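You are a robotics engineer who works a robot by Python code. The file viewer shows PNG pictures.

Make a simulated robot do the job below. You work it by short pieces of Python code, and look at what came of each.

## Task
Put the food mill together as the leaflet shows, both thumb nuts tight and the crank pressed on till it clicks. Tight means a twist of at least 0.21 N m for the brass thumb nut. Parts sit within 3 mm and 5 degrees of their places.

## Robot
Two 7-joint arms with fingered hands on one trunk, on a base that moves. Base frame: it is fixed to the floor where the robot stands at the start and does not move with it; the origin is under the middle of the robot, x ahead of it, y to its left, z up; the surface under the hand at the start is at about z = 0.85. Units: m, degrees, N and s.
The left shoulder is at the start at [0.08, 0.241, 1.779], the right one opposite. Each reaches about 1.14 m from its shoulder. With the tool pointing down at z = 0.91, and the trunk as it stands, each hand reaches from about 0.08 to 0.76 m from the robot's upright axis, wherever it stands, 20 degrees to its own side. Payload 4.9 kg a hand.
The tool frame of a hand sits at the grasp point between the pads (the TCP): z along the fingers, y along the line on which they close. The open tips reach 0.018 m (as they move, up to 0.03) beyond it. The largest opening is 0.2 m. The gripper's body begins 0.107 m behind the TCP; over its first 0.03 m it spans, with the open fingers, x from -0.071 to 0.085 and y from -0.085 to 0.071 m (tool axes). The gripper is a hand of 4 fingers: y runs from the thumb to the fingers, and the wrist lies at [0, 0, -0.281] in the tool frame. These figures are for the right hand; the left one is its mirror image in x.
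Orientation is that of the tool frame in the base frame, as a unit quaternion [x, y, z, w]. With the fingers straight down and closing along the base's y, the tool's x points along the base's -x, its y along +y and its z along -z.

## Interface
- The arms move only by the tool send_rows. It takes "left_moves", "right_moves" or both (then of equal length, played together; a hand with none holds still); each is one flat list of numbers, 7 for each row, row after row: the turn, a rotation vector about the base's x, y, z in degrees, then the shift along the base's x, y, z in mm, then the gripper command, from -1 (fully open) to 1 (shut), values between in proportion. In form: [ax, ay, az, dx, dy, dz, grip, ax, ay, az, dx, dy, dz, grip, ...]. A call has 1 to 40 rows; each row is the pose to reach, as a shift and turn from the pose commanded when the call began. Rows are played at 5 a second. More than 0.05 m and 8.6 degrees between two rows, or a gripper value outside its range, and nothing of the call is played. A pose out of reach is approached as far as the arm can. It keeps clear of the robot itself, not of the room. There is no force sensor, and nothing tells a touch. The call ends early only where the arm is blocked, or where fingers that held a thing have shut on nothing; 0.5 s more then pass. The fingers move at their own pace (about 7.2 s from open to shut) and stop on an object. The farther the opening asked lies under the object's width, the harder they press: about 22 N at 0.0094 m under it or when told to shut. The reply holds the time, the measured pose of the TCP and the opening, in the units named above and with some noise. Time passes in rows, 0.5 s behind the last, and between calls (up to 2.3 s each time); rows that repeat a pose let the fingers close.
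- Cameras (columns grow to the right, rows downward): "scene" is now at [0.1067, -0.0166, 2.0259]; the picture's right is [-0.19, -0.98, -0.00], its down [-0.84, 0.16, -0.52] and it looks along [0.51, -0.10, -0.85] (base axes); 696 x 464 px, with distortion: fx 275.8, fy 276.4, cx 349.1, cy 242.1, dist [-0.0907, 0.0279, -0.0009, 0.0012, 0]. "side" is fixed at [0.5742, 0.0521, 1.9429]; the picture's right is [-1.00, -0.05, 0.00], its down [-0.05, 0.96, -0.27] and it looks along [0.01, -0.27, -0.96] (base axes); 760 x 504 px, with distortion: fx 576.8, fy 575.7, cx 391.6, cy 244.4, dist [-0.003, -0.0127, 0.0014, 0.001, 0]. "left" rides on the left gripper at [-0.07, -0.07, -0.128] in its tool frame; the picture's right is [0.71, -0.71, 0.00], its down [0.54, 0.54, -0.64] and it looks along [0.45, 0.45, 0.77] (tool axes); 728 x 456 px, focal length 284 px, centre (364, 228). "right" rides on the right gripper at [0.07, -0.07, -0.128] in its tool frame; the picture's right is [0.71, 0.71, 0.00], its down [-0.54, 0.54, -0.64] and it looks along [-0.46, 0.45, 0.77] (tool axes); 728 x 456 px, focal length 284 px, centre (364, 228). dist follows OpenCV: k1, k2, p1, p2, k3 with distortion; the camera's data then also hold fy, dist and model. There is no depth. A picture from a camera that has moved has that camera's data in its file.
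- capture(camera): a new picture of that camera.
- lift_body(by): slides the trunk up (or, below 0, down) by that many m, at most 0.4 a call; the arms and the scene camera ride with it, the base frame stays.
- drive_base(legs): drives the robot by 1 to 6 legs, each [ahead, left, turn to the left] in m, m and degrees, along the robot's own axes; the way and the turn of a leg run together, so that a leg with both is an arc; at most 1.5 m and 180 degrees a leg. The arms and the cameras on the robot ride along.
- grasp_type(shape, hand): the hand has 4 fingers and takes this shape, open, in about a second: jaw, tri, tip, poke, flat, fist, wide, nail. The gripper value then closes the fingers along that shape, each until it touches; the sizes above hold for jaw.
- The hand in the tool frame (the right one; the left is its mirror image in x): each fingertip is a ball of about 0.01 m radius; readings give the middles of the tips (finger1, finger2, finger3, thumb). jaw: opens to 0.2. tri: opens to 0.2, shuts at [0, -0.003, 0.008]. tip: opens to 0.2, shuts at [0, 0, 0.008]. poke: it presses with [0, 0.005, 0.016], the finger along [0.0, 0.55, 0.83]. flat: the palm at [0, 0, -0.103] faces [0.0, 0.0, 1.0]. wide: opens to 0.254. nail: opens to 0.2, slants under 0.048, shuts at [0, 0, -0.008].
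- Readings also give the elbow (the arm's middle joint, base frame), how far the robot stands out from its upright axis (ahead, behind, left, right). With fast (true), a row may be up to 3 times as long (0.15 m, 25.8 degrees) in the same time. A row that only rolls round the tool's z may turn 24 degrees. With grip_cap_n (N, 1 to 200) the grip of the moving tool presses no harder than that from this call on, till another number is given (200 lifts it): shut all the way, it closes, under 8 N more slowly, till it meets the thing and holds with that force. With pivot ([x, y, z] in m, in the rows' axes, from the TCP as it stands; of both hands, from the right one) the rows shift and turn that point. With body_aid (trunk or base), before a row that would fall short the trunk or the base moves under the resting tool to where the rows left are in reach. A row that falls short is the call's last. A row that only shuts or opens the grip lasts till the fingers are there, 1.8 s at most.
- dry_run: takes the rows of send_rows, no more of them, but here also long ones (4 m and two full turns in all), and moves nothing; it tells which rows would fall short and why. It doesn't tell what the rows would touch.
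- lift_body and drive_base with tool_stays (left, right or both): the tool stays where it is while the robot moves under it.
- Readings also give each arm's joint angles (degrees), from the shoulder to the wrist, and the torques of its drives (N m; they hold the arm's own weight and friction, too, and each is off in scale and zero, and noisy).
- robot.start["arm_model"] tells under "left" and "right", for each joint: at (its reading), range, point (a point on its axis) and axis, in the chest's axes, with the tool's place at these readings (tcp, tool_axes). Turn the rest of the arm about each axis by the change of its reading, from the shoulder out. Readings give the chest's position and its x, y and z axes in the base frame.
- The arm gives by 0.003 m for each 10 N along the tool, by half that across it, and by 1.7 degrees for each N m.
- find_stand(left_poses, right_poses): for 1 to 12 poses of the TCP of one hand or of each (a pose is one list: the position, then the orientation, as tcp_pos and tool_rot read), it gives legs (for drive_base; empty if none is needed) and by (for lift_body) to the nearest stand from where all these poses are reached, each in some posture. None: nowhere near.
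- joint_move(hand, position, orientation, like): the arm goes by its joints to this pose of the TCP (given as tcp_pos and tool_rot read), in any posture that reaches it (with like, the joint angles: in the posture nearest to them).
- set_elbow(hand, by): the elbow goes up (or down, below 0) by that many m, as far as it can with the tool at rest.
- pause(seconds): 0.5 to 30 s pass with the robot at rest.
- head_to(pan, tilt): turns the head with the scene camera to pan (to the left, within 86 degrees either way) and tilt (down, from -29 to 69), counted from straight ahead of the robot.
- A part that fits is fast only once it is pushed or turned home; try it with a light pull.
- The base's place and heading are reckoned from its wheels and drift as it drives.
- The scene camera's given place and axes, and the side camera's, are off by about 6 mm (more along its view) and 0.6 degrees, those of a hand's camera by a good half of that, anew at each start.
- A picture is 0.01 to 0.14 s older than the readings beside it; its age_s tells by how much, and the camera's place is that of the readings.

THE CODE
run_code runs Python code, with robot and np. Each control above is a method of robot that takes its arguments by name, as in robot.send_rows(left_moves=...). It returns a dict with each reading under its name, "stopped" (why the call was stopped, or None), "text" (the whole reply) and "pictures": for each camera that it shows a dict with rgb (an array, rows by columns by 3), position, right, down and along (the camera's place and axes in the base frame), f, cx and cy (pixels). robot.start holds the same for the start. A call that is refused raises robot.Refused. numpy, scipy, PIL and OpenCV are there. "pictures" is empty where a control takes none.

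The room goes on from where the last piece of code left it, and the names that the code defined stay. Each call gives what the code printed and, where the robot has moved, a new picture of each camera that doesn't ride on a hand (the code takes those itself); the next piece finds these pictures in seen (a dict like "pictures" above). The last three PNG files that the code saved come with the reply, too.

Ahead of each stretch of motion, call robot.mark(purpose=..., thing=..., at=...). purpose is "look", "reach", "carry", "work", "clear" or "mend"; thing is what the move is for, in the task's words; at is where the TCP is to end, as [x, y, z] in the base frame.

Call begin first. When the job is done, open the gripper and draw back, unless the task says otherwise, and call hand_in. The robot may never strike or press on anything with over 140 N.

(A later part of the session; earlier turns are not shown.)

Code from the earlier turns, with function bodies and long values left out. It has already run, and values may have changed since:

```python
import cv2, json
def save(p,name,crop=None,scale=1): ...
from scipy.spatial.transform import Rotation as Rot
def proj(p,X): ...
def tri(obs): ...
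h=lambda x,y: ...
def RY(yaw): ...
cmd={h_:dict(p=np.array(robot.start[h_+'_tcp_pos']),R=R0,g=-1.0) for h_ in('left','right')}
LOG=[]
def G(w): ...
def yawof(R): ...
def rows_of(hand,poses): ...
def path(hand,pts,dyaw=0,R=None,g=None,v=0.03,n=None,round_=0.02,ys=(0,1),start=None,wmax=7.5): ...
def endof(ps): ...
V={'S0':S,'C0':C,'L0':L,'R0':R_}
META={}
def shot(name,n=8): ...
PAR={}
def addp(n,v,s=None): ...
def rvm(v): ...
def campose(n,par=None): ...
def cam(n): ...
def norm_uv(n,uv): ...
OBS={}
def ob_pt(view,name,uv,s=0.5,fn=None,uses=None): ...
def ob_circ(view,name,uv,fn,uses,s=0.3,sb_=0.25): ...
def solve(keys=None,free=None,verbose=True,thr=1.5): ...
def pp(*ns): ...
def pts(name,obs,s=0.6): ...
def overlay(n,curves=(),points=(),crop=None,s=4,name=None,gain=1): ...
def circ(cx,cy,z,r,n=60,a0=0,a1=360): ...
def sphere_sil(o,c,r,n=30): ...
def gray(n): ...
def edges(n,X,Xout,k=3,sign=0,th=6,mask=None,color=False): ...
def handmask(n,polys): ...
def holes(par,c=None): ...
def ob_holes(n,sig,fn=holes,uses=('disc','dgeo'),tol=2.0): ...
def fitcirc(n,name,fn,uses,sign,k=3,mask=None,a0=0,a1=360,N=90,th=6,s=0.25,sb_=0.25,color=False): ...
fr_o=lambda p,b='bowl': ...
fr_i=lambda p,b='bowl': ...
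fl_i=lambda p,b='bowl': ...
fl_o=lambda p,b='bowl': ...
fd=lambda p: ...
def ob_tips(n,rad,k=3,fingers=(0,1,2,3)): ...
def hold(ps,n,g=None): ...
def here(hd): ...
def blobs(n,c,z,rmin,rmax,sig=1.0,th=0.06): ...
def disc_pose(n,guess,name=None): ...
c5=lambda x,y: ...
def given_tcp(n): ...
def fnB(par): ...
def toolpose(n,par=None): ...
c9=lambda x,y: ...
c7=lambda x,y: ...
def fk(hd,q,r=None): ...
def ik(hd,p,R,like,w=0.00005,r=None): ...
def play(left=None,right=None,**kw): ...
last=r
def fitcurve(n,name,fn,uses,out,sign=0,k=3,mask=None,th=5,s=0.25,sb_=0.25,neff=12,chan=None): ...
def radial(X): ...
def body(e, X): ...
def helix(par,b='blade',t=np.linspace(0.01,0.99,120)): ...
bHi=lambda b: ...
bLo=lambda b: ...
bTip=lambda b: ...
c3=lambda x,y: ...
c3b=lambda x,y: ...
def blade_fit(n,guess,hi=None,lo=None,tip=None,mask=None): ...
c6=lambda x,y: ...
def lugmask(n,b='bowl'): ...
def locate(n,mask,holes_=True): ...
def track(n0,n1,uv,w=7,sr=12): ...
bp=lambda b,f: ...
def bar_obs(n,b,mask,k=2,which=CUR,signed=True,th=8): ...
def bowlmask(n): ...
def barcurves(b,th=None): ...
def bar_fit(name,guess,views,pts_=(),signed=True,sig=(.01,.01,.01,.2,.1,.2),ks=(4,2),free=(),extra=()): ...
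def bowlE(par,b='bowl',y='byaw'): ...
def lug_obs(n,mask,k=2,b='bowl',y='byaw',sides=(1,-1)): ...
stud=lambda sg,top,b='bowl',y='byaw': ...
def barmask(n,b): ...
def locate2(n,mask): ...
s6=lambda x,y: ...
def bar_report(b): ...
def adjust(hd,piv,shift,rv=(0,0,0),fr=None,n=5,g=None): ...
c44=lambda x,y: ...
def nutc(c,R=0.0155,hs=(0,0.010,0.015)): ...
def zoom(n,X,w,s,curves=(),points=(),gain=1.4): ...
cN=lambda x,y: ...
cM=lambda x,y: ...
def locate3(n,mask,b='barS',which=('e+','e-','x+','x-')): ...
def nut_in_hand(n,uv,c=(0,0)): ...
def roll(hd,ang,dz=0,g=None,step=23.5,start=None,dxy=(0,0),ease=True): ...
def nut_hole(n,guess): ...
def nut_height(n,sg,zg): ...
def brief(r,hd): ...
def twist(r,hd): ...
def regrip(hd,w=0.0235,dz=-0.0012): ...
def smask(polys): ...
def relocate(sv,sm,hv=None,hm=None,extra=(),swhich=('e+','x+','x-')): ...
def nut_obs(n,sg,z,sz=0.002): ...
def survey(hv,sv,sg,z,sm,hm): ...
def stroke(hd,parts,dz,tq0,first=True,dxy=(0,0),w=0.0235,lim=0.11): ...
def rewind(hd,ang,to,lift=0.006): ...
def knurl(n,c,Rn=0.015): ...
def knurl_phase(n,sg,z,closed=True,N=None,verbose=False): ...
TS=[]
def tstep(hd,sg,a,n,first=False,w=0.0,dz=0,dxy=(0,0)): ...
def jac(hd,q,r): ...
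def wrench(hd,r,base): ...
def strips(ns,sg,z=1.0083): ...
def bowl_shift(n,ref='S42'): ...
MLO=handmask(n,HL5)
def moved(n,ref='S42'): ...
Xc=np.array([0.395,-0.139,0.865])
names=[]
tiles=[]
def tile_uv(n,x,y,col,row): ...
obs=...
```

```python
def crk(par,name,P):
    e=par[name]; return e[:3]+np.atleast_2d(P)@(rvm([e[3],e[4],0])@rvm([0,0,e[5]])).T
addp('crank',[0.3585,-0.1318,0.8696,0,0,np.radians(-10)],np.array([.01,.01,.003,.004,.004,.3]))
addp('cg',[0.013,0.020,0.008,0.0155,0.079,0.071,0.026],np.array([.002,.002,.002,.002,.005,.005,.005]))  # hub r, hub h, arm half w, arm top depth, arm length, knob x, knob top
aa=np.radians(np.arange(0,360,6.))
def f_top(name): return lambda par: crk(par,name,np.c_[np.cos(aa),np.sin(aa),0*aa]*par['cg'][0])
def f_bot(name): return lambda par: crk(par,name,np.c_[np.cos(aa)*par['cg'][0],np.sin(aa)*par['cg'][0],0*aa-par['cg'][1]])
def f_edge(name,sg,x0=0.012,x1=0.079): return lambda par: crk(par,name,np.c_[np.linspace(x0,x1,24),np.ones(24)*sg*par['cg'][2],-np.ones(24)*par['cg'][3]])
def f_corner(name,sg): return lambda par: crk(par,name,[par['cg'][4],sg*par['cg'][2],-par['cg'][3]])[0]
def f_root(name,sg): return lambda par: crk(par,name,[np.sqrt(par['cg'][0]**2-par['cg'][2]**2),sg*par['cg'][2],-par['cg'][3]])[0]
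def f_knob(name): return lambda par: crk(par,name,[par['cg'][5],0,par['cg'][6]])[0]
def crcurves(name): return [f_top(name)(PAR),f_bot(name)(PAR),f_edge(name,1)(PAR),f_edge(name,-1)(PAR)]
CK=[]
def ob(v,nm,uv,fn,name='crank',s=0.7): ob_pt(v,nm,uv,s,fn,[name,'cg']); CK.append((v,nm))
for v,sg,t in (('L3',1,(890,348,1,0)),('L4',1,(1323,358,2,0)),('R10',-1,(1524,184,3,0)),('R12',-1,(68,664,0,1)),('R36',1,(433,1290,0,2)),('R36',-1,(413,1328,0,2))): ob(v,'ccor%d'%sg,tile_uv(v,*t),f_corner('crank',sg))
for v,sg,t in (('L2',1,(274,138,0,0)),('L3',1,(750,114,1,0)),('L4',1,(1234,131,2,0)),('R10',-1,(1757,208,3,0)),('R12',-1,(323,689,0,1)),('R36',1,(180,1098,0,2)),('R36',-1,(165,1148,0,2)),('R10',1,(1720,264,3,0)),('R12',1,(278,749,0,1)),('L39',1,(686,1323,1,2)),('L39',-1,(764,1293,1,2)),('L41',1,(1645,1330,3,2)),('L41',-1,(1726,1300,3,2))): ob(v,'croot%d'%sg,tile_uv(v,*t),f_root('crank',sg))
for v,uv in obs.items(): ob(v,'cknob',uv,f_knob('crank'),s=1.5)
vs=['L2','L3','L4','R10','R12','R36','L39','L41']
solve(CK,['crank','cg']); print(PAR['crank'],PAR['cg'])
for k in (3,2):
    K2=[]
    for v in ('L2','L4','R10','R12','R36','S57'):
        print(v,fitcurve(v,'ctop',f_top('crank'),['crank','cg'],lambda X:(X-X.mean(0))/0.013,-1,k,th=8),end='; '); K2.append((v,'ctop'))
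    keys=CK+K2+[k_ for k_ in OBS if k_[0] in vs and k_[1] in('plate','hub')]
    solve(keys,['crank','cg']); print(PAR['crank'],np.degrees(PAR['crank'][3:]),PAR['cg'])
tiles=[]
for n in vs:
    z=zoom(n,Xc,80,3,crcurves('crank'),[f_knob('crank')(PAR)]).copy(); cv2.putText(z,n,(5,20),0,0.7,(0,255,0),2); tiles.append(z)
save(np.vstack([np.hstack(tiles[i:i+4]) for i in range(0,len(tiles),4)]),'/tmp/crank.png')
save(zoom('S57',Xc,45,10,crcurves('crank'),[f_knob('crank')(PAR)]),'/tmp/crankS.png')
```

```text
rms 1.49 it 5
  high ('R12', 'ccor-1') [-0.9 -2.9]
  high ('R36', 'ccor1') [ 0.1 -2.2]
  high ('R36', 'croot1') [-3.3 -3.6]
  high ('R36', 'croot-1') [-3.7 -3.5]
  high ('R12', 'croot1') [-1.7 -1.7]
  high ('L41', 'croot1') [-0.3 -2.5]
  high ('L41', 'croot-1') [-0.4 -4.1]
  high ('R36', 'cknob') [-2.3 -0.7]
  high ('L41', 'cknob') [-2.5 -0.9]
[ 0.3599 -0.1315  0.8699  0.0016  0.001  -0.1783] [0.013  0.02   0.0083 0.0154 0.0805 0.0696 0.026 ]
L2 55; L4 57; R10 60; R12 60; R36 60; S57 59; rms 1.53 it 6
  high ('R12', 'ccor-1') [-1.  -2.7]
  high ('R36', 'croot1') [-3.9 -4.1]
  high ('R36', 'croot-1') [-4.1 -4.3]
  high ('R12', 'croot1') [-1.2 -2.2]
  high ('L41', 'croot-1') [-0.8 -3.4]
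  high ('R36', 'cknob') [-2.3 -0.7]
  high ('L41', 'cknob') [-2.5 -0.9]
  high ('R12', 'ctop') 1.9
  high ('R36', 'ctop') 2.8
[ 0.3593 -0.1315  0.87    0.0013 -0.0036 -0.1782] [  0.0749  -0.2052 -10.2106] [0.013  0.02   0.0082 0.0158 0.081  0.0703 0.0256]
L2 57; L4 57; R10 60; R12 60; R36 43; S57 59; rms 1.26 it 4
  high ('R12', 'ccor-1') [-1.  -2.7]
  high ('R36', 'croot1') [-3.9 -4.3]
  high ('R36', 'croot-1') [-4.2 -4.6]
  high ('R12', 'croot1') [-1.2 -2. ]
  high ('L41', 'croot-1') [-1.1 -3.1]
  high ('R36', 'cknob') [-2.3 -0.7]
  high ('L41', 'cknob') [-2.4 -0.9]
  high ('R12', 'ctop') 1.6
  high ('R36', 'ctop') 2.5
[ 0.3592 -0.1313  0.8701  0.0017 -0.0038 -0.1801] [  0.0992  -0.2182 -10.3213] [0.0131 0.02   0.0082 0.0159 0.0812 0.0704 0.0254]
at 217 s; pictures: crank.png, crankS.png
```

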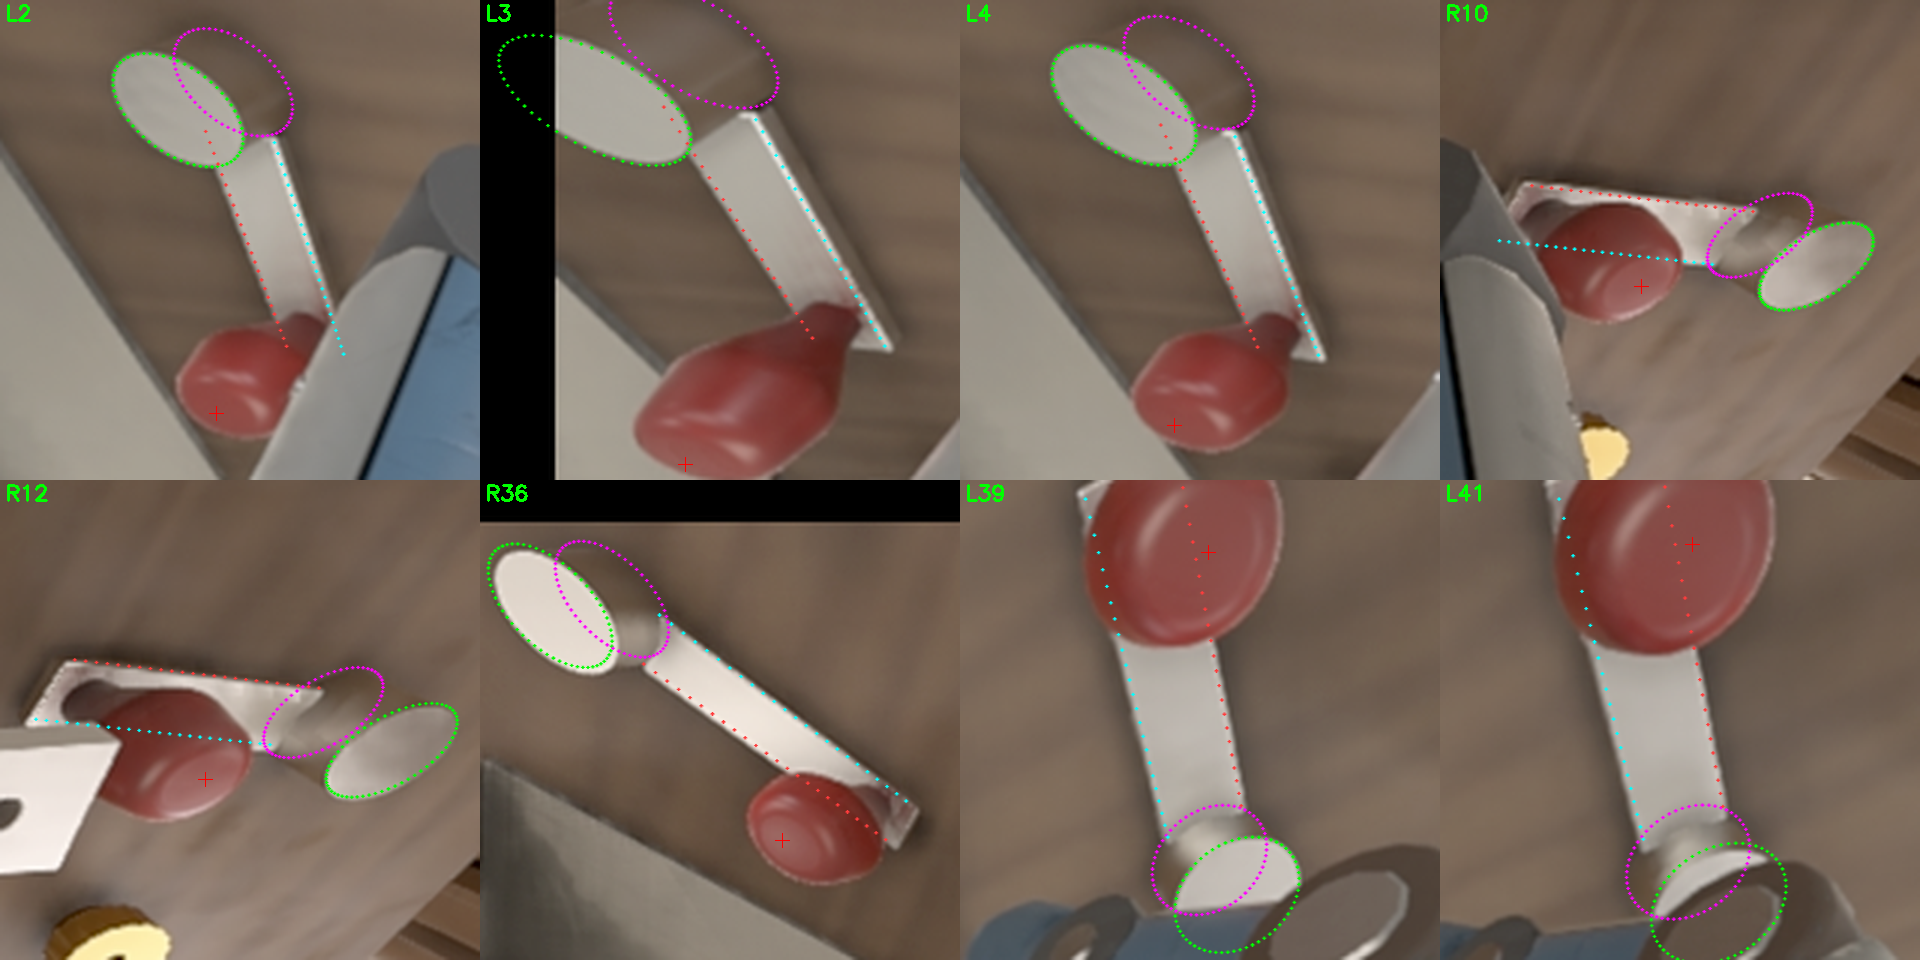

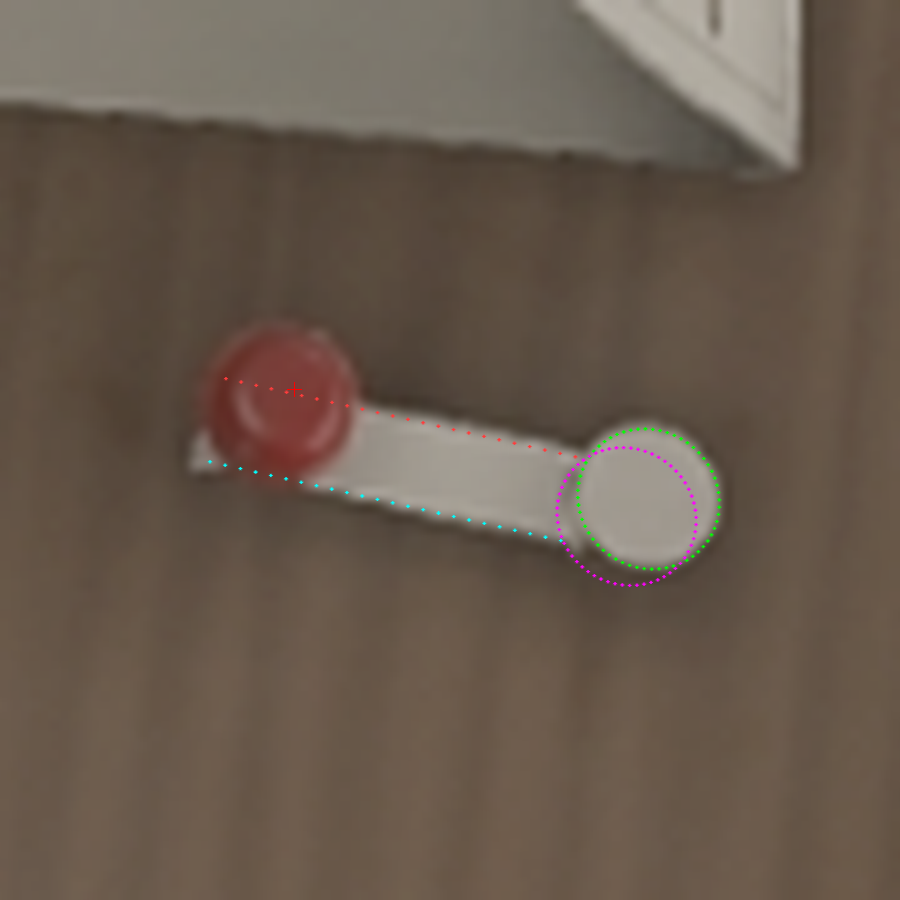

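```python
from scipy.optimize import least_squares
tp,Rt=toolpose('L50'); p=cam('L50')
def jf(uvs):
    def f(x):
        r_,w,z=x; P=np.array([[-r_,-w,z],[-w,r_,z],[-w,-r_,z],[r_,-w,z]]); return (proj(p,tp+P@Rt.T)-np.array([h(*u) for u in uvs])).ravel()
    s=least_squares(f,[0.05,0.012,-0.05]); return s.x.round(4),s.fun.round(1)
print(jf([(455,315),(513,662),(1012,311),(953,660)])); print(jf([(590,290),(580,535),(850,320),(882,530)]))
# leaflet edge from stored views
ims=[]
E=np.linspace([0.326,-0.199,0.854],[0.476,-0.2086,1.117],40)
save(overlay('S57',[E],crop=(420,200,560,330),s=7),'/tmp/a.png')
save(overlay('L39',[E],s=2),'/tmp/b.png')
save(overlay('R18',[E],s=2),'/tmp/c.png')
print({k:last[k] for k in last if k not in('text','pictures')})
```

```text
(array([ 0.0692,  0.011 , -0.0471]), array([-0.1, -1.1,  0.3,  0.5, -0.8,  0.1, -0.9,  1.2]))
(array([ 0.0493,  0.0114, -0.0152]), array([ 6.1,  7.4,  0.8, -0.8,  5.6, -8. ,  0.1,  1.5]))
{'stopped': None, 'clock': 216.6, 'left_tcp_pos': [0.7075, 0.1425, 1.0131], 'left_tool_rot': [0.942, -0.336, 0.001, 0.001], 'left_width': 0.021, 'left_shape': 'jaw', 'left_fingertips': [[-0.0198, 0.001, 0.0077], [0.0016, 0.0211, 0.007], [0.0215, -0.002, 0.0073], [-0.0002, -0.0184, 0.0081]], 'left_joint angles': [24.4, 37.0, -69.7, 57.9, 35.7, -75.4, -98.6], 'left_joint torques': [-1.75, 27.97, 8.21, 9.16, 0.56, -0.66, -0.74], 'left_elbow': [0.3501, 0.3226, 1.433], 'right_tcp_pos': [0.621, -0.3009, 1.1285], 'right_tool_rot': [0.813, 0.583, -0.001, -0.001], 'right_width': 0.0505, 'right_shape': 'jaw', 'right_fingertips': [[0.0334, 0.0002, 0.0081], [0.0, 0.0352, 0.0081], [-0.0342, 0.0001, 0.0072], [0.0001, -0.0346, 0.0081]], 'right_joint angles': [0.6, 11.4, 7.0, 93.3, -1.3, -104.5, 10.9], 'right_joint torques': [0.24, 20.43, -0.23, 13.41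, 0.08, -0.03, -0.06], 'right_elbow': [0.2092, -0.2461, 1.3446], "left joints allow a turn about the tool's z of": [80.0, -290.0], 'trunk travel left (down, up)': [-0.797, 0.043], 'robot x, y, heading': [0.0009, 0.0036, 0.2], 'stands out': [0.779, 0.3, 0.415, 0.386], 'chest position': [0.0086, -0.0003, 1.7794], 'chest axes': [[1.0, 0.0, -0.0048], [0.0, 1.0, 0.0], [0.0048, 0.0, 1.0]], 'head pan, tilt': [-11.1, 58.5]}
at 217 s; pictures: a.png, b.png, c.png
```

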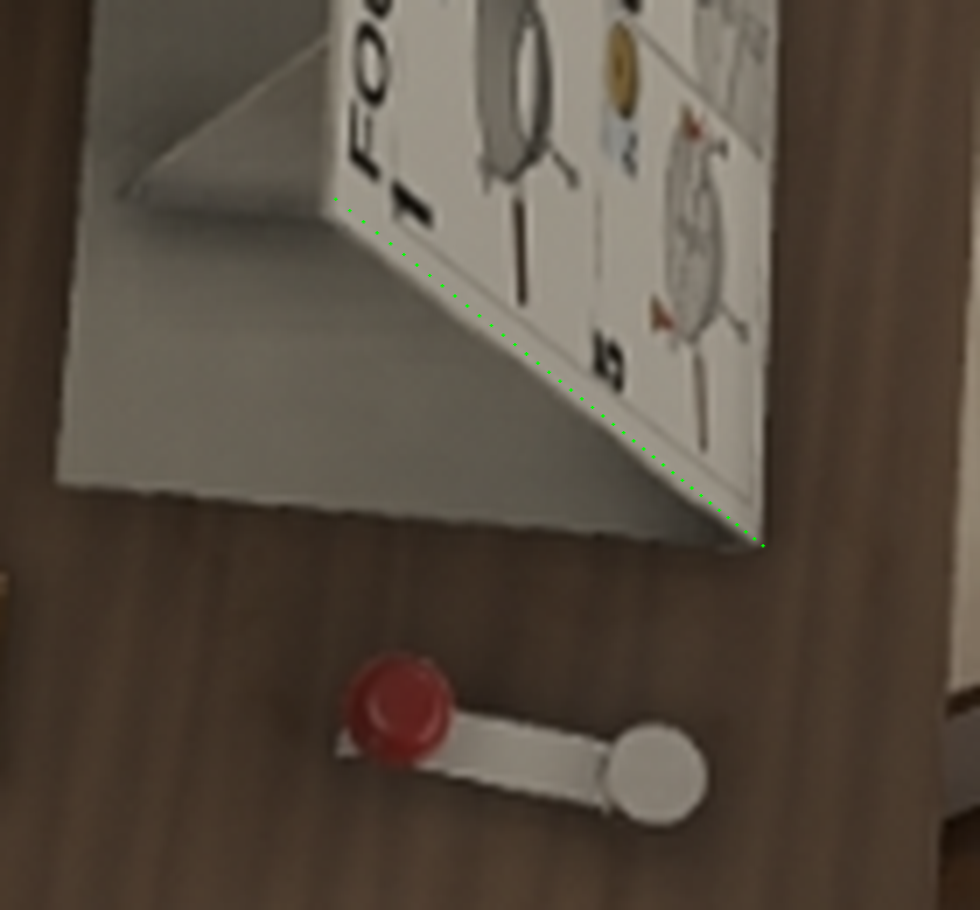

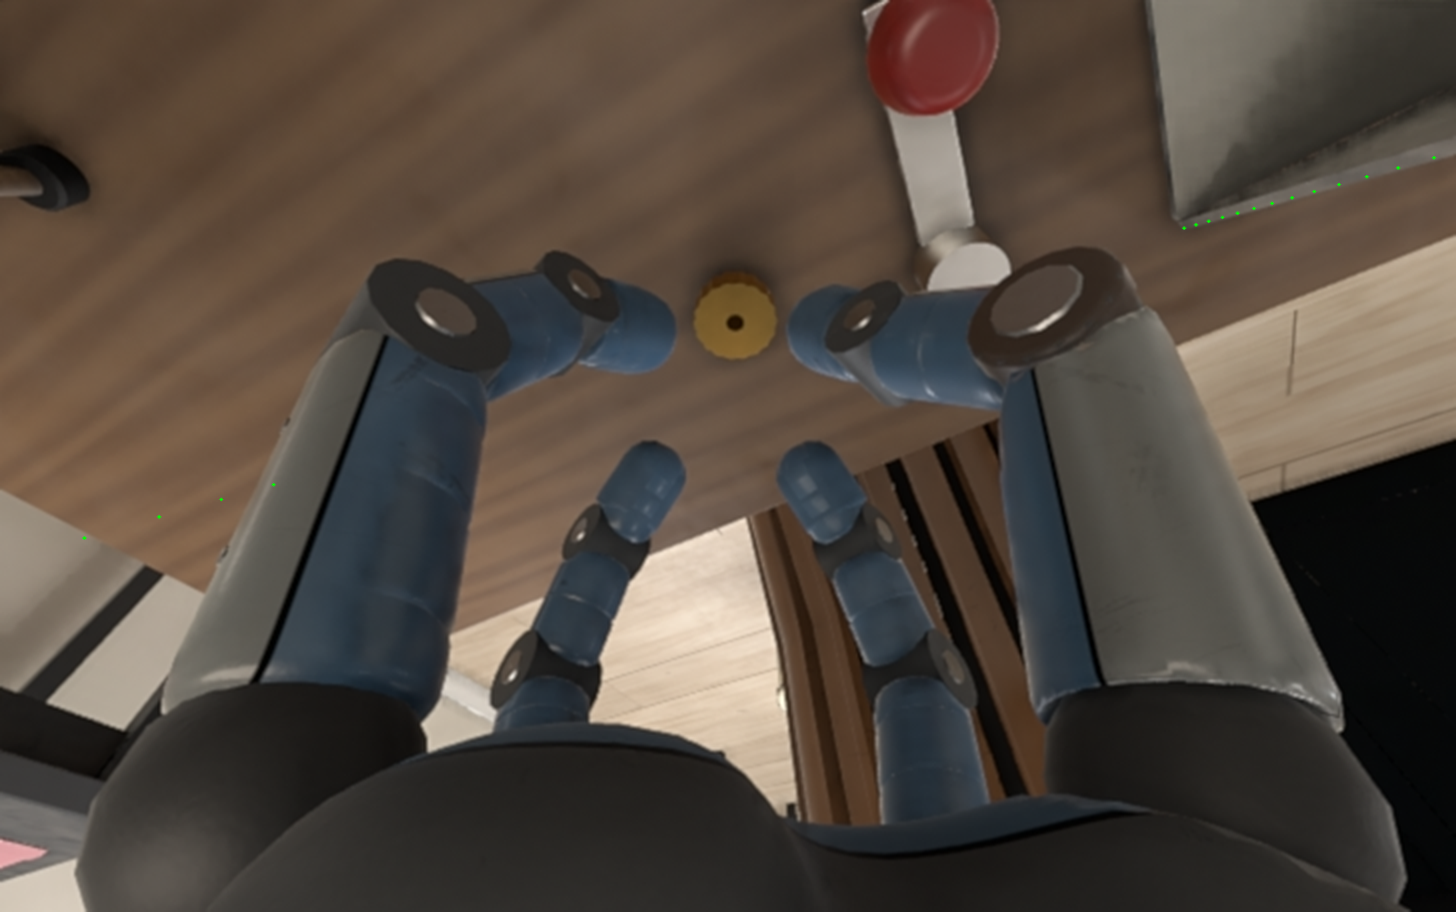

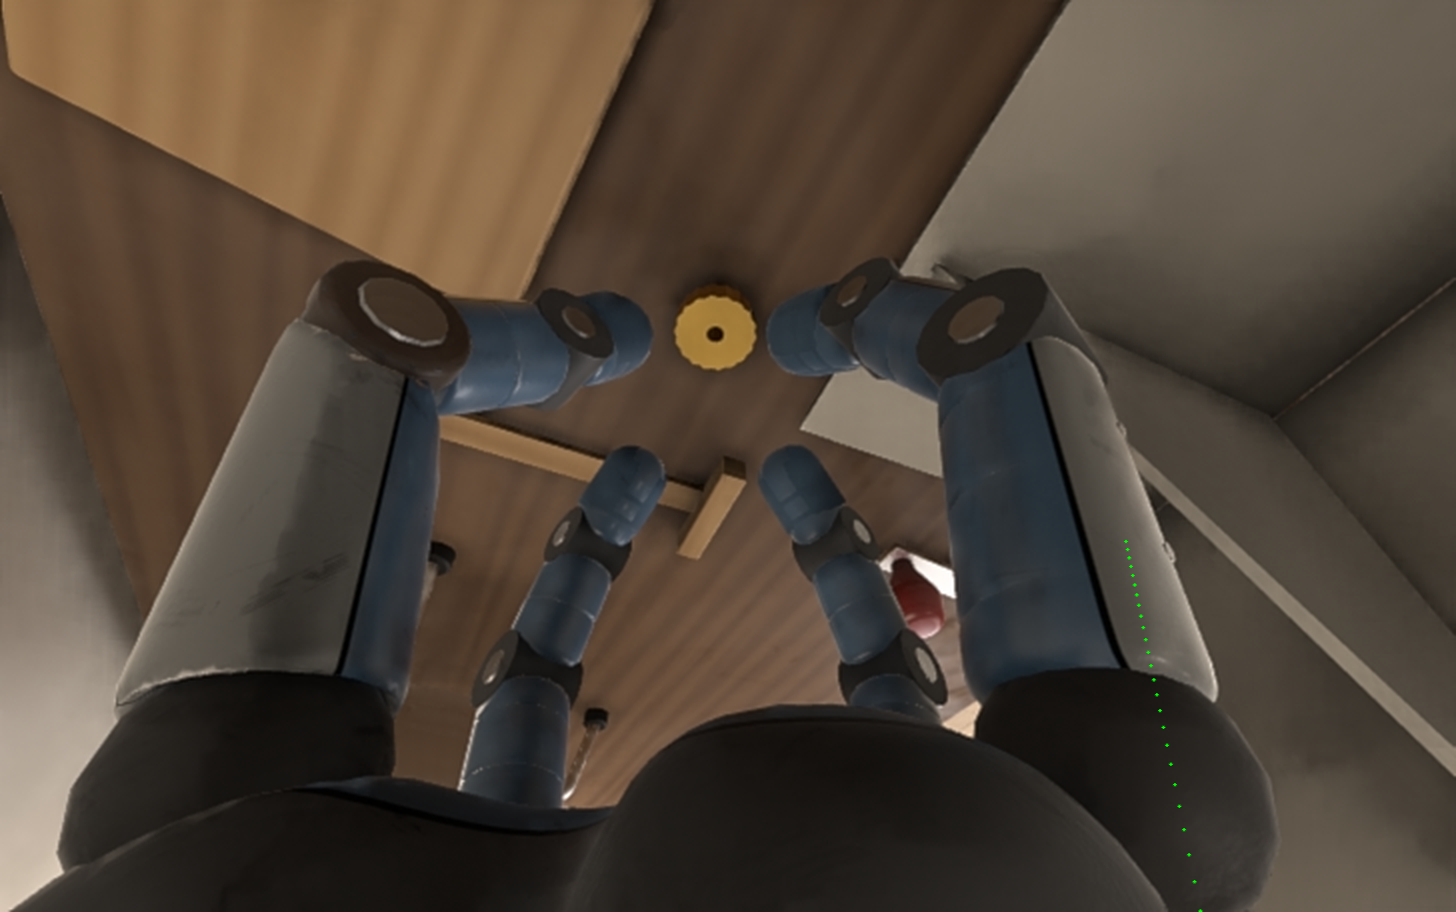

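```python
def handpts():
    P=[]
    ch=[(0.052,-0.165,0.018),(0.052,-0.112,0.018),(0.069,-0.047,0.015),(0.049,-0.015,0.013),(0.033,0.008,0.010)]
    for a in(0,90,180,270):
        for c0,c1 in zip(ch,ch[1:]):
            for t in np.linspace(0,1,12):
                r_,z,rad=np.array(c0)*(1-t)+np.array(c1)*t; P.append([r_*np.cos(np.radians(a)),r_*np.sin(np.radians(a)),z,rad])
    for z in np.linspace(-0.125,-0.28,8): P.append([0,0,z,0.05])
    P.append([-0.07,-0.07,-0.128,0.025]); return np.array(P)
HP=handpts()
LE=np.vstack([np.linspace([0.326+dx,-0.199-dy,0.854-dx*0.57],[0.476+dx,-0.207-dy,1.117-dx*0.57],150) for dx in(0,0.005) for dy in (0,0.01,0.02)]+[np.linspace([0.326,-0.199,0.853],[0.519,-0.2085,0.853],60)])
def clr(p,R):
    X=p+R.apply(HP[:,:3]); return (np.linalg.norm(X[:,None]-LE[None],axis=2).min(1)-HP[:,3]).min()
HUB=np.array([0.3590,-0.1316,0.8625])   # where the fingertips' centre goes
for t in(0,2,3,4,6):
    R=Rot.from_rotvec(-t*np.array([np.cos(np.radians(-10.3)),np.sin(np.radians(-10.3)),0]),degrees=True)*RY(-145.3); p=HUB-R.apply([0,0,0.008])
    print(t,p,[round(clr(p-R.apply([0,0,d]),R)*1000,1) for d in(0,0.01,0.02,0.03,0.04)],[round(clr(p+[0,d*0.3,d],R)*1000,1) for d in(0.01,0.02,0.03,0.04,0.06)])
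```

```text
0 [ 0.359  -0.1316  0.8705] [np.float64(4.9), np.float64(3.7), np.float64(2.5), np.float64(1.3), np.float64(0.1)] [np.float64(6.6), np.float64(8.3), np.float64(9.9), np.float64(11.6), np.float64(17.5)]
2 [ 0.359  -0.1313  0.8705] [np.float64(7.6), np.float64(6.6), np.float64(5.4), np.float64(4.3), np.float64(3.2)] [np.float64(9.0), np.float64(10.4), np.float64(11.7), np.float64(13.4), np.float64(19.4)]
3 [ 0.3591 -0.1312  0.8705] [np.float64(9.0), np.float64(7.9), np.float64(6.8), np.float64(5.8), np.float64(4.7)] [np.float64(10.1), np.float64(11.4), np.float64(12.6), np.float64(14.4), np.float64(20.4)]
4 [ 0.3591 -0.1311  0.8705] [np.float64(10.2), np.float64(9.2), np.float64(8.2), np.float64(7.2), np.float64(6.4)] [np.float64(11.3), np.float64(12.3), np.float64(13.4), np.float64(15.3), np.float64(21.4)]
6 [ 0.3591 -0.1308  0.8705] [np.float64(12.7), np.float64(11.8), np.float64(10.8), np.float64(9.9), np.float64(9.7)] [np.float64(13.5), np.float64(14.3), np.float64(15.3), np.float64(17.3), np.float64(23.5)]
at 217 s; pictures: none, as the robot has not moved
```

```python
cyaw=-10.3
Rg=Rot.from_rotvec(-3.5*np.array([np.cos(np.radians(cyaw)),np.sin(np.radians(cyaw)),0]),degrees=True)*RY(cyaw-135)
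pg=HUB-Rg.apply([0,0,0.008]); pre=pg+[0,0.011,0.036]
c=cmd['left']; up=c['p']+[0,0,0.042]
ps1=[(c['p'].copy(),c['R'],G(0.046))]; ps1+=path('left',[up],start=endof(ps1),v=0.018)
ps2=path('left',[[0.56,0.03,1.065],[0.40,-0.07,1.0],pre],R=Rg,start=endof(ps1),v=0.04,round_=0.035,ys=(0,0.85))
print([round(clr(p,R)*1000) for p,R,g in ps2])
play(left=ps1+ps2,dry=True)
robot.mark(purpose='clear',thing='thumb nut',at=[round(float(x),4) for x in up])
r=play(left=ps1,quiet=True); brief(r,'left')
shot('L58'); shot('S58'); print(moved('S58'))
save(V['L58'],'/tmp/L58.png',scale=2)
```

```text
[314, 292, 267, 239, 209, 180, 152, 128, 106, 87, 71, 57, 46, 33, 22, 14]
20 rows: every row is in reach
left fingertips at the last pose, as now bent (base frame): [[0.343, -0.131, 0.9], [0.372, -0.136, 0.901], [0.375, -0.106, 0.899], [0.348, -0.105, 0.898]]
219.1 None z [0.7074, 0.1407, 1.0558] cmd [0.7069 0.1404 1.0543] w 0.047 q7 -97.2 tq [-0.31, 28.69, 10.76, 8.01, 0.19, -0.1, -0.31] 
    tips [[-0.0326, -0.0003, 0.0075], [0.0003, 0.0328, 0.0083], [0.0327, 0.0, 0.008], [-0.0001, -0.0322, 0.0083]] twist -0.0
track [0.87 0.53] 0.98; 
True
at 219 s; pictures: scene, side, L58.png
```

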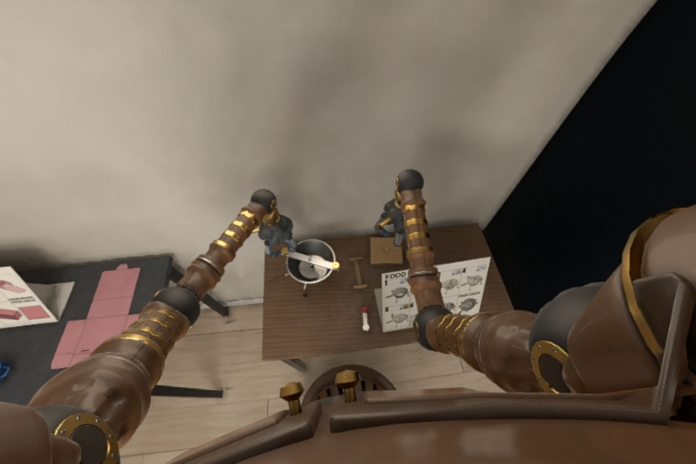

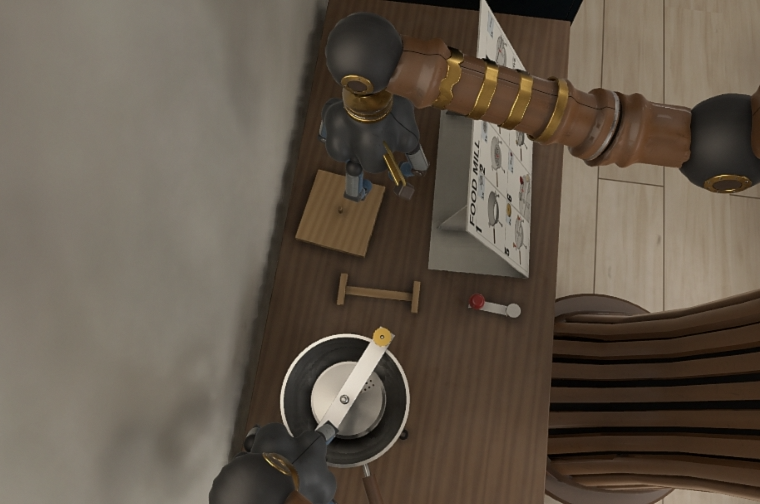

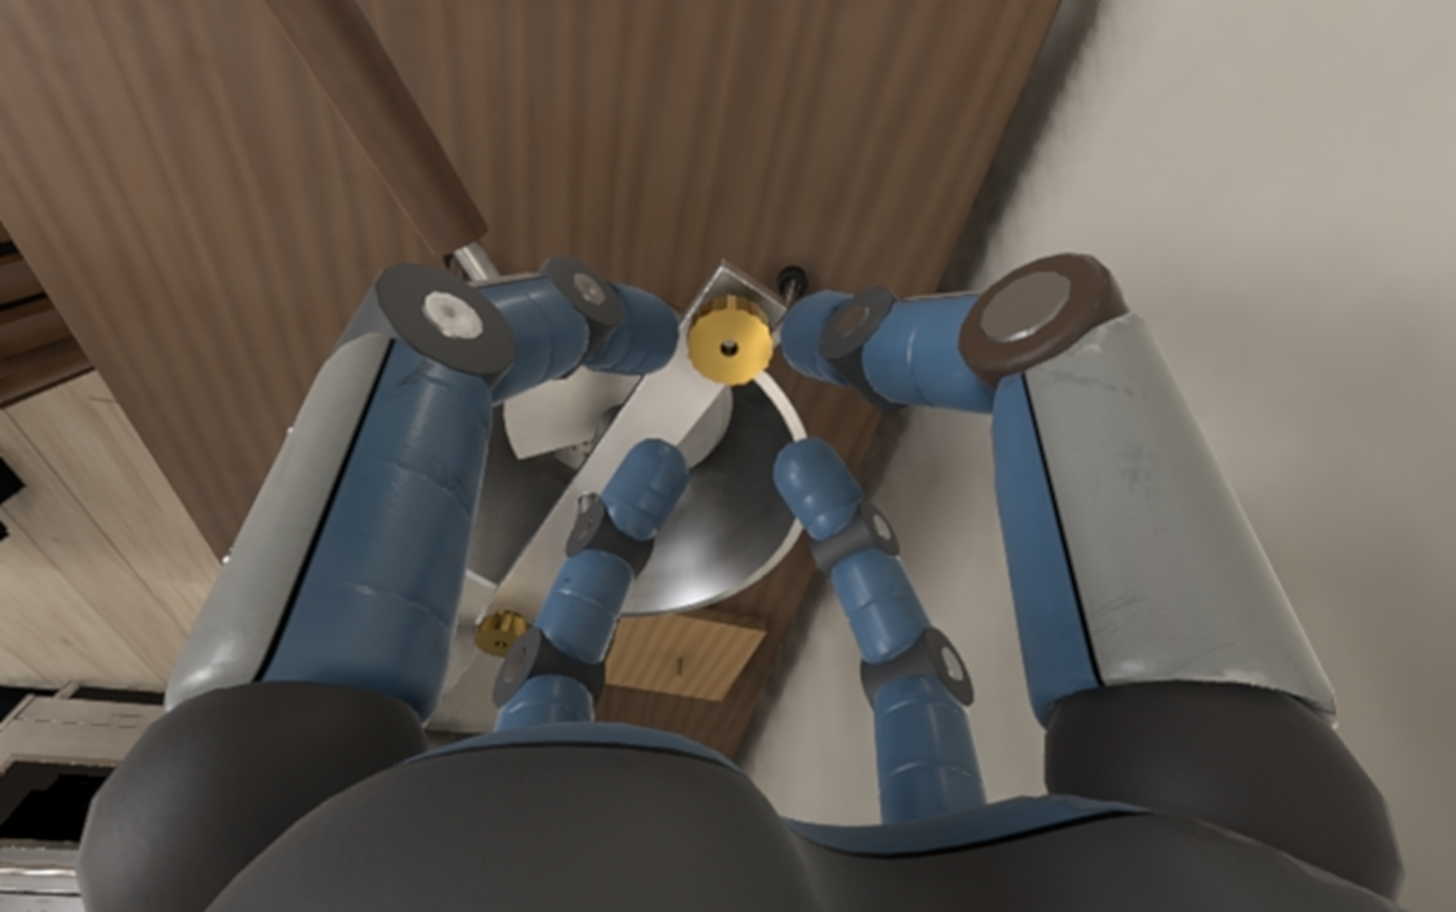

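```python
robot.mark(purpose='reach',thing='crank',at=[round(float(x),4) for x in pg])
ps2=path('left',[[0.56,0.03,1.065],[0.40,-0.07,1.0],pre],R=Rg,v=0.04,round_=0.035,ys=(0,0.85))
r=play(left=ps2,quiet=True); brief(r,'left'); print(r['left_joint angles'],r['left_elbow'])
shot('L59'); shot('S59'); shot('R59')
overlay('L59',crcurves('crank')+[E],s=2,name='/tmp/L59.png')
save(V['R59'],'/tmp/R59.png',scale=2)
```

```text
223.5 None z [0.3576, -0.1194, 0.9065] cmd [ 0.3591 -0.1201  0.9065] w 0.047 q7 -14.3 tq [-0.28, -6.06, 0.72, 10.41, 0.47, 0.0, -0.36] 
    tips [[-0.0326, -0.0003, 0.0075], [0.0003, 0.0328, 0.0083], [0.0327, 0.0, 0.008], [-0.0001, -0.0322, 0.0083]] twist -0.0
[54.2, -8.6, -93.6, 73.9, -5.8, -72.9, -14.3] [0.072, 0.1605, 1.3393]
at 224 s; pictures: scene, side, L59.png, R59.png
```

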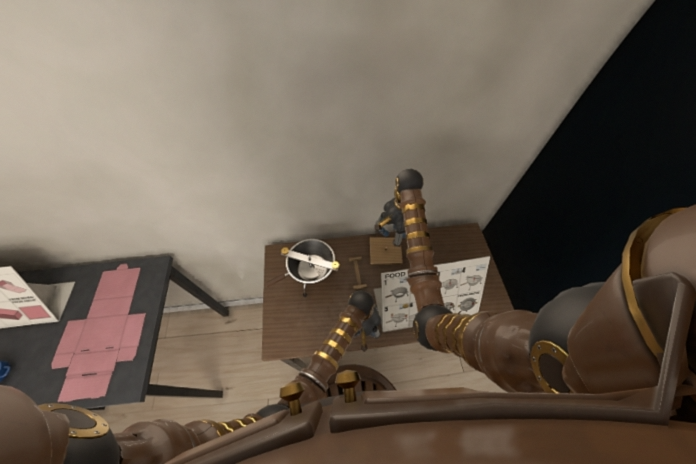

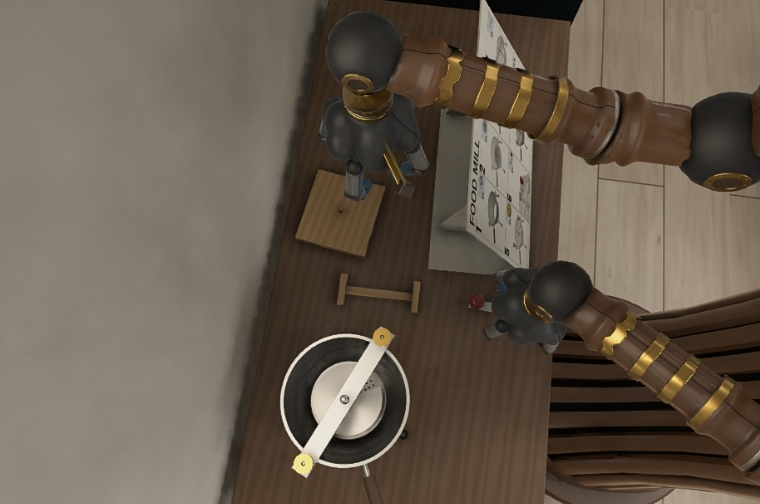

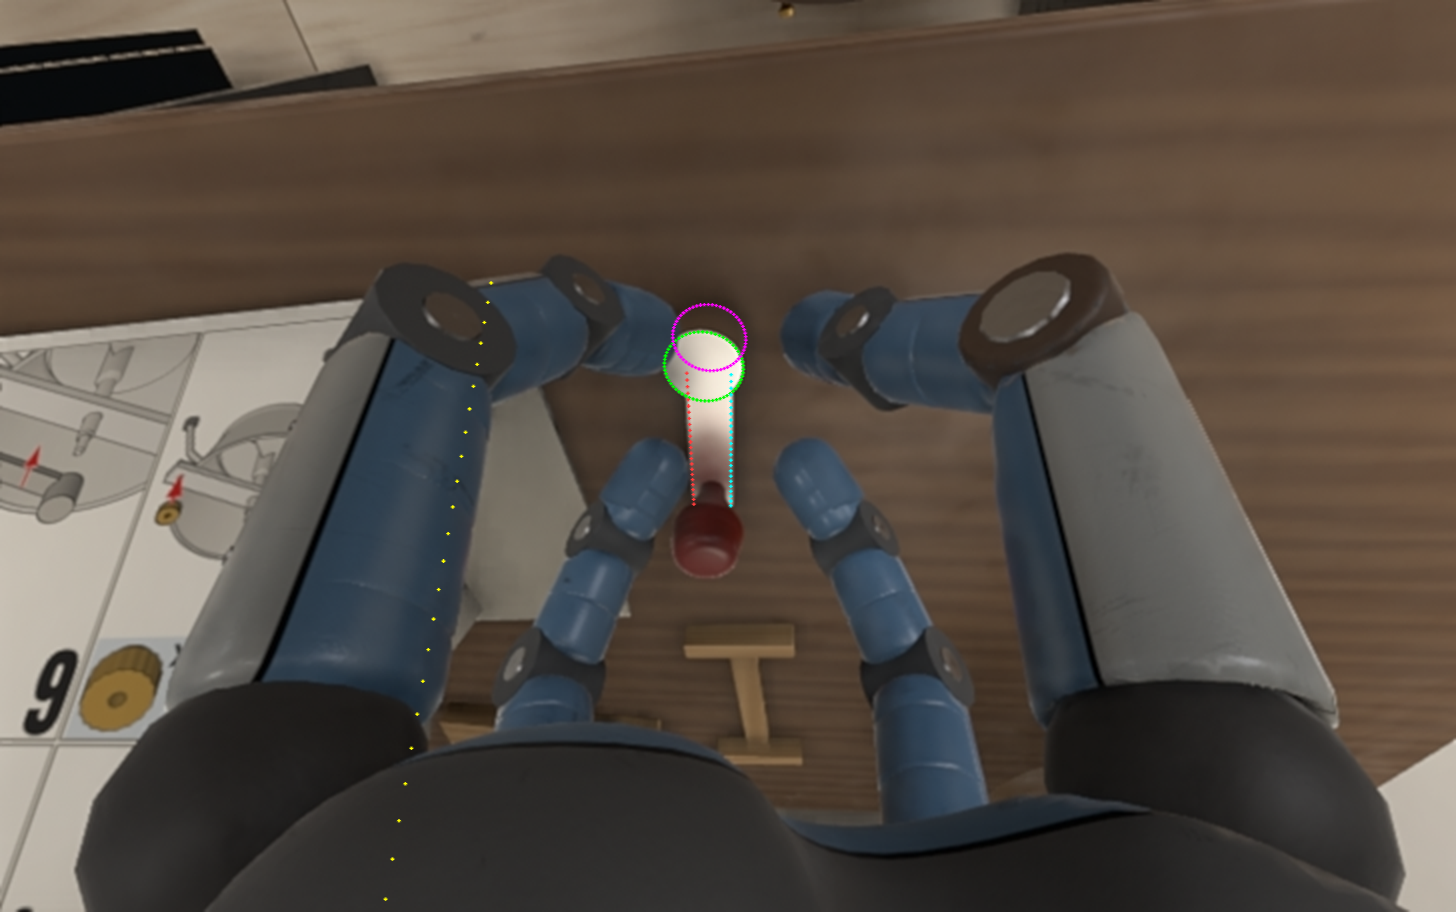

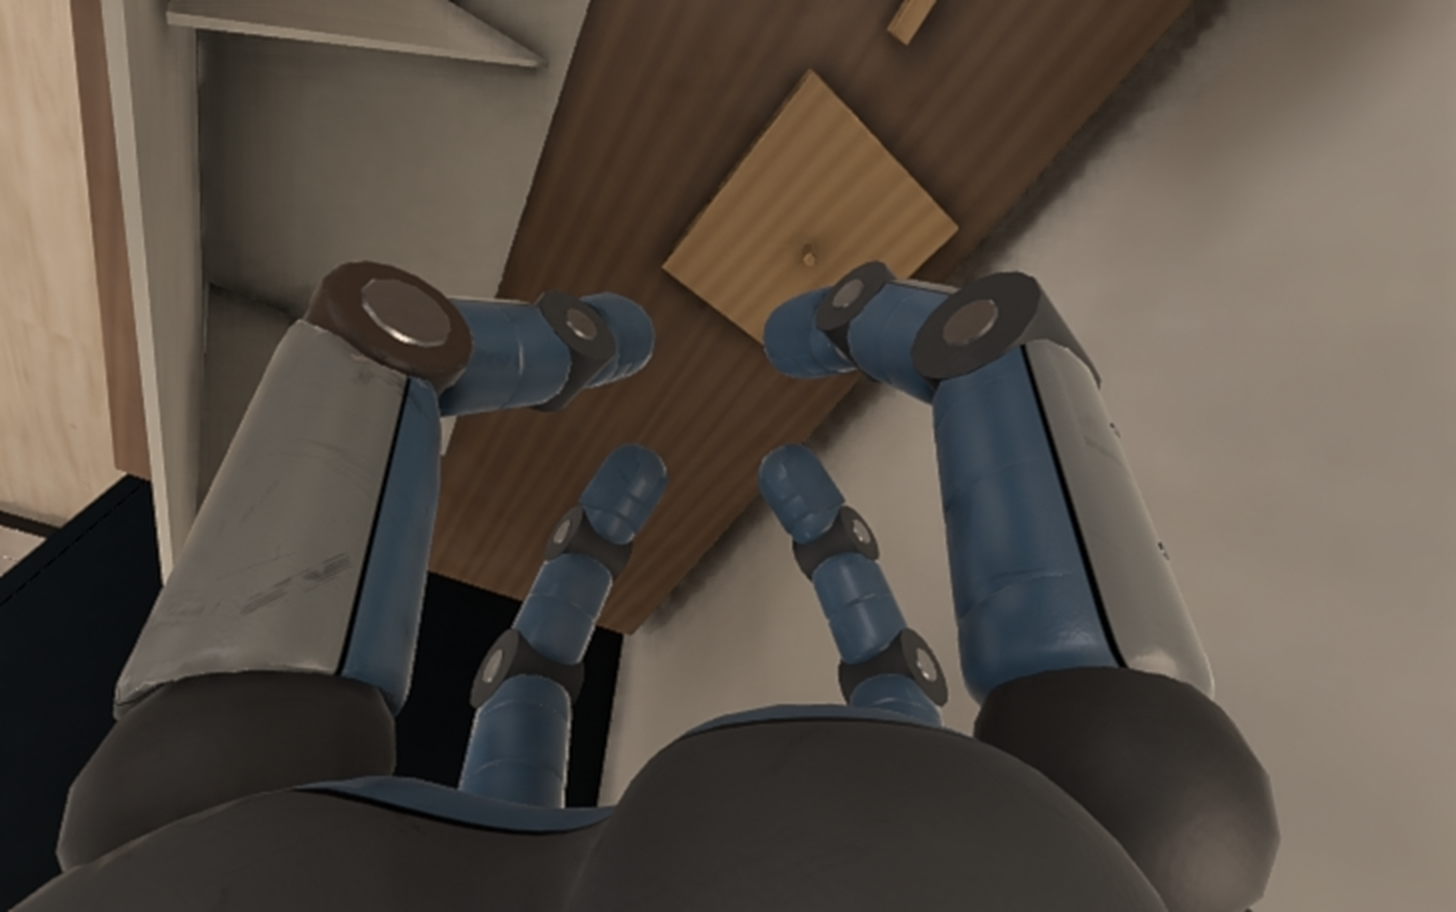

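```python
def crank_obs(n,name,k,mask=None,edges=True,x0=0.03,x1=0.062):
    keys=[]; e=PAR[name]; ax=np.array([np.cos(e[5]),np.sin(e[5]),0]); ay=np.array([-ax[1],ax[0],0])
    m=np.zeros(V[n]['rgb'].shape[:2],np.uint8) if mask is None else mask.astype(np.uint8).copy()
    m2=m.copy(); q=proj(cam(n),crk(PAR,name,[[0.005,-.0095,0],[0.02,-.0095,0],[0.02,.0095,0],[0.005,.0095,0]])); cv2.fillPoly(m2,[q.round().astype(np.int32)],1)
    if fitcurve(n,'ctop',f_top(name),[name,'cg'],lambda X:(X-X.mean(0))/0.013,-1,k,m2>0,th=8)>4: keys.append((n,'ctop'))
    if edges:
        for sg in(1,-1):
            if fitcurve(n,'cedge%d'%sg,f_edge(name,sg,x0,x1),[name,'cg'],lambda X:ay*sg,-1,k,m>0,th=6,sb_=0.4)>4: keys.append((n,'cedge%d'%sg))
    return keys
for k in(3,2):
    keys=crank_obs('L59','crank',k,MLO); solve(keys,['vL59'])
tp,Rt=toolpose('L59'); print(keys,tp,'fit-cmd',((tp-cmd['left']['p'])*1000).round(1),yawof(Rot.from_matrix(Rt)))
save(zoom('L59',PAR['crank'][:3]+[0.02,0,0],75,6,crcurves('crank'),[f_knob('crank')(PAR)]),'/tmp/a.png')
relocate('S59',smask([]),swhich=('e+','e-','x+','x-'))
b=PAR['bowl']; 
save(zoom('S59',[b[0],b[1],1.0],85,6,[circ(b[0],b[1],b[2],0.1029),circ(b[0],b[1],1.024,0.0042),circ(b[0],b[1],1.008,0.0065)]+barcurves('barS'),[np.r_[stud(s,1)(PAR)[:2],1.0083] for s in(1,-1)],gain=1),'/tmp/b.png')
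tiles=[]
for n in ['L50','L51','L52','L48','R31','R32','R36','R37']:
    try: z=zoom(n,[b[0],b[1],1.012],40,6,gain=1.2).copy(); cv2.putText(z,n,(5,20),0,0.7,(0,255,0),2); tiles.append(z)
    except Exception as e: print(e)
save(np.vstack([np.hstack(tiles[i:i+4]) for i in range(0,len(tiles),4)]),'/tmp/c.png')
```

```text
rms 0.45 it 3
rms 0.45 it 1
[('L59', 'ctop'), ('L59', 'cedge1'), ('L59', 'cedge-1')] [ 0.3578 -0.1194  0.907 ] fit-cmd [-1.3  0.8  0.5] [-145.1196    0.815    -3.3406]
rms 0.34 it 2
rms 0.35 it 2
bowl [0.6525 0.0416 0.9844] yaw [-119.5039] studs [ 0.5975 -0.0557  1.003 ] [0.7075 0.1388 1.003 ]
at 224 s; pictures: a.png, b.png, c.png
```

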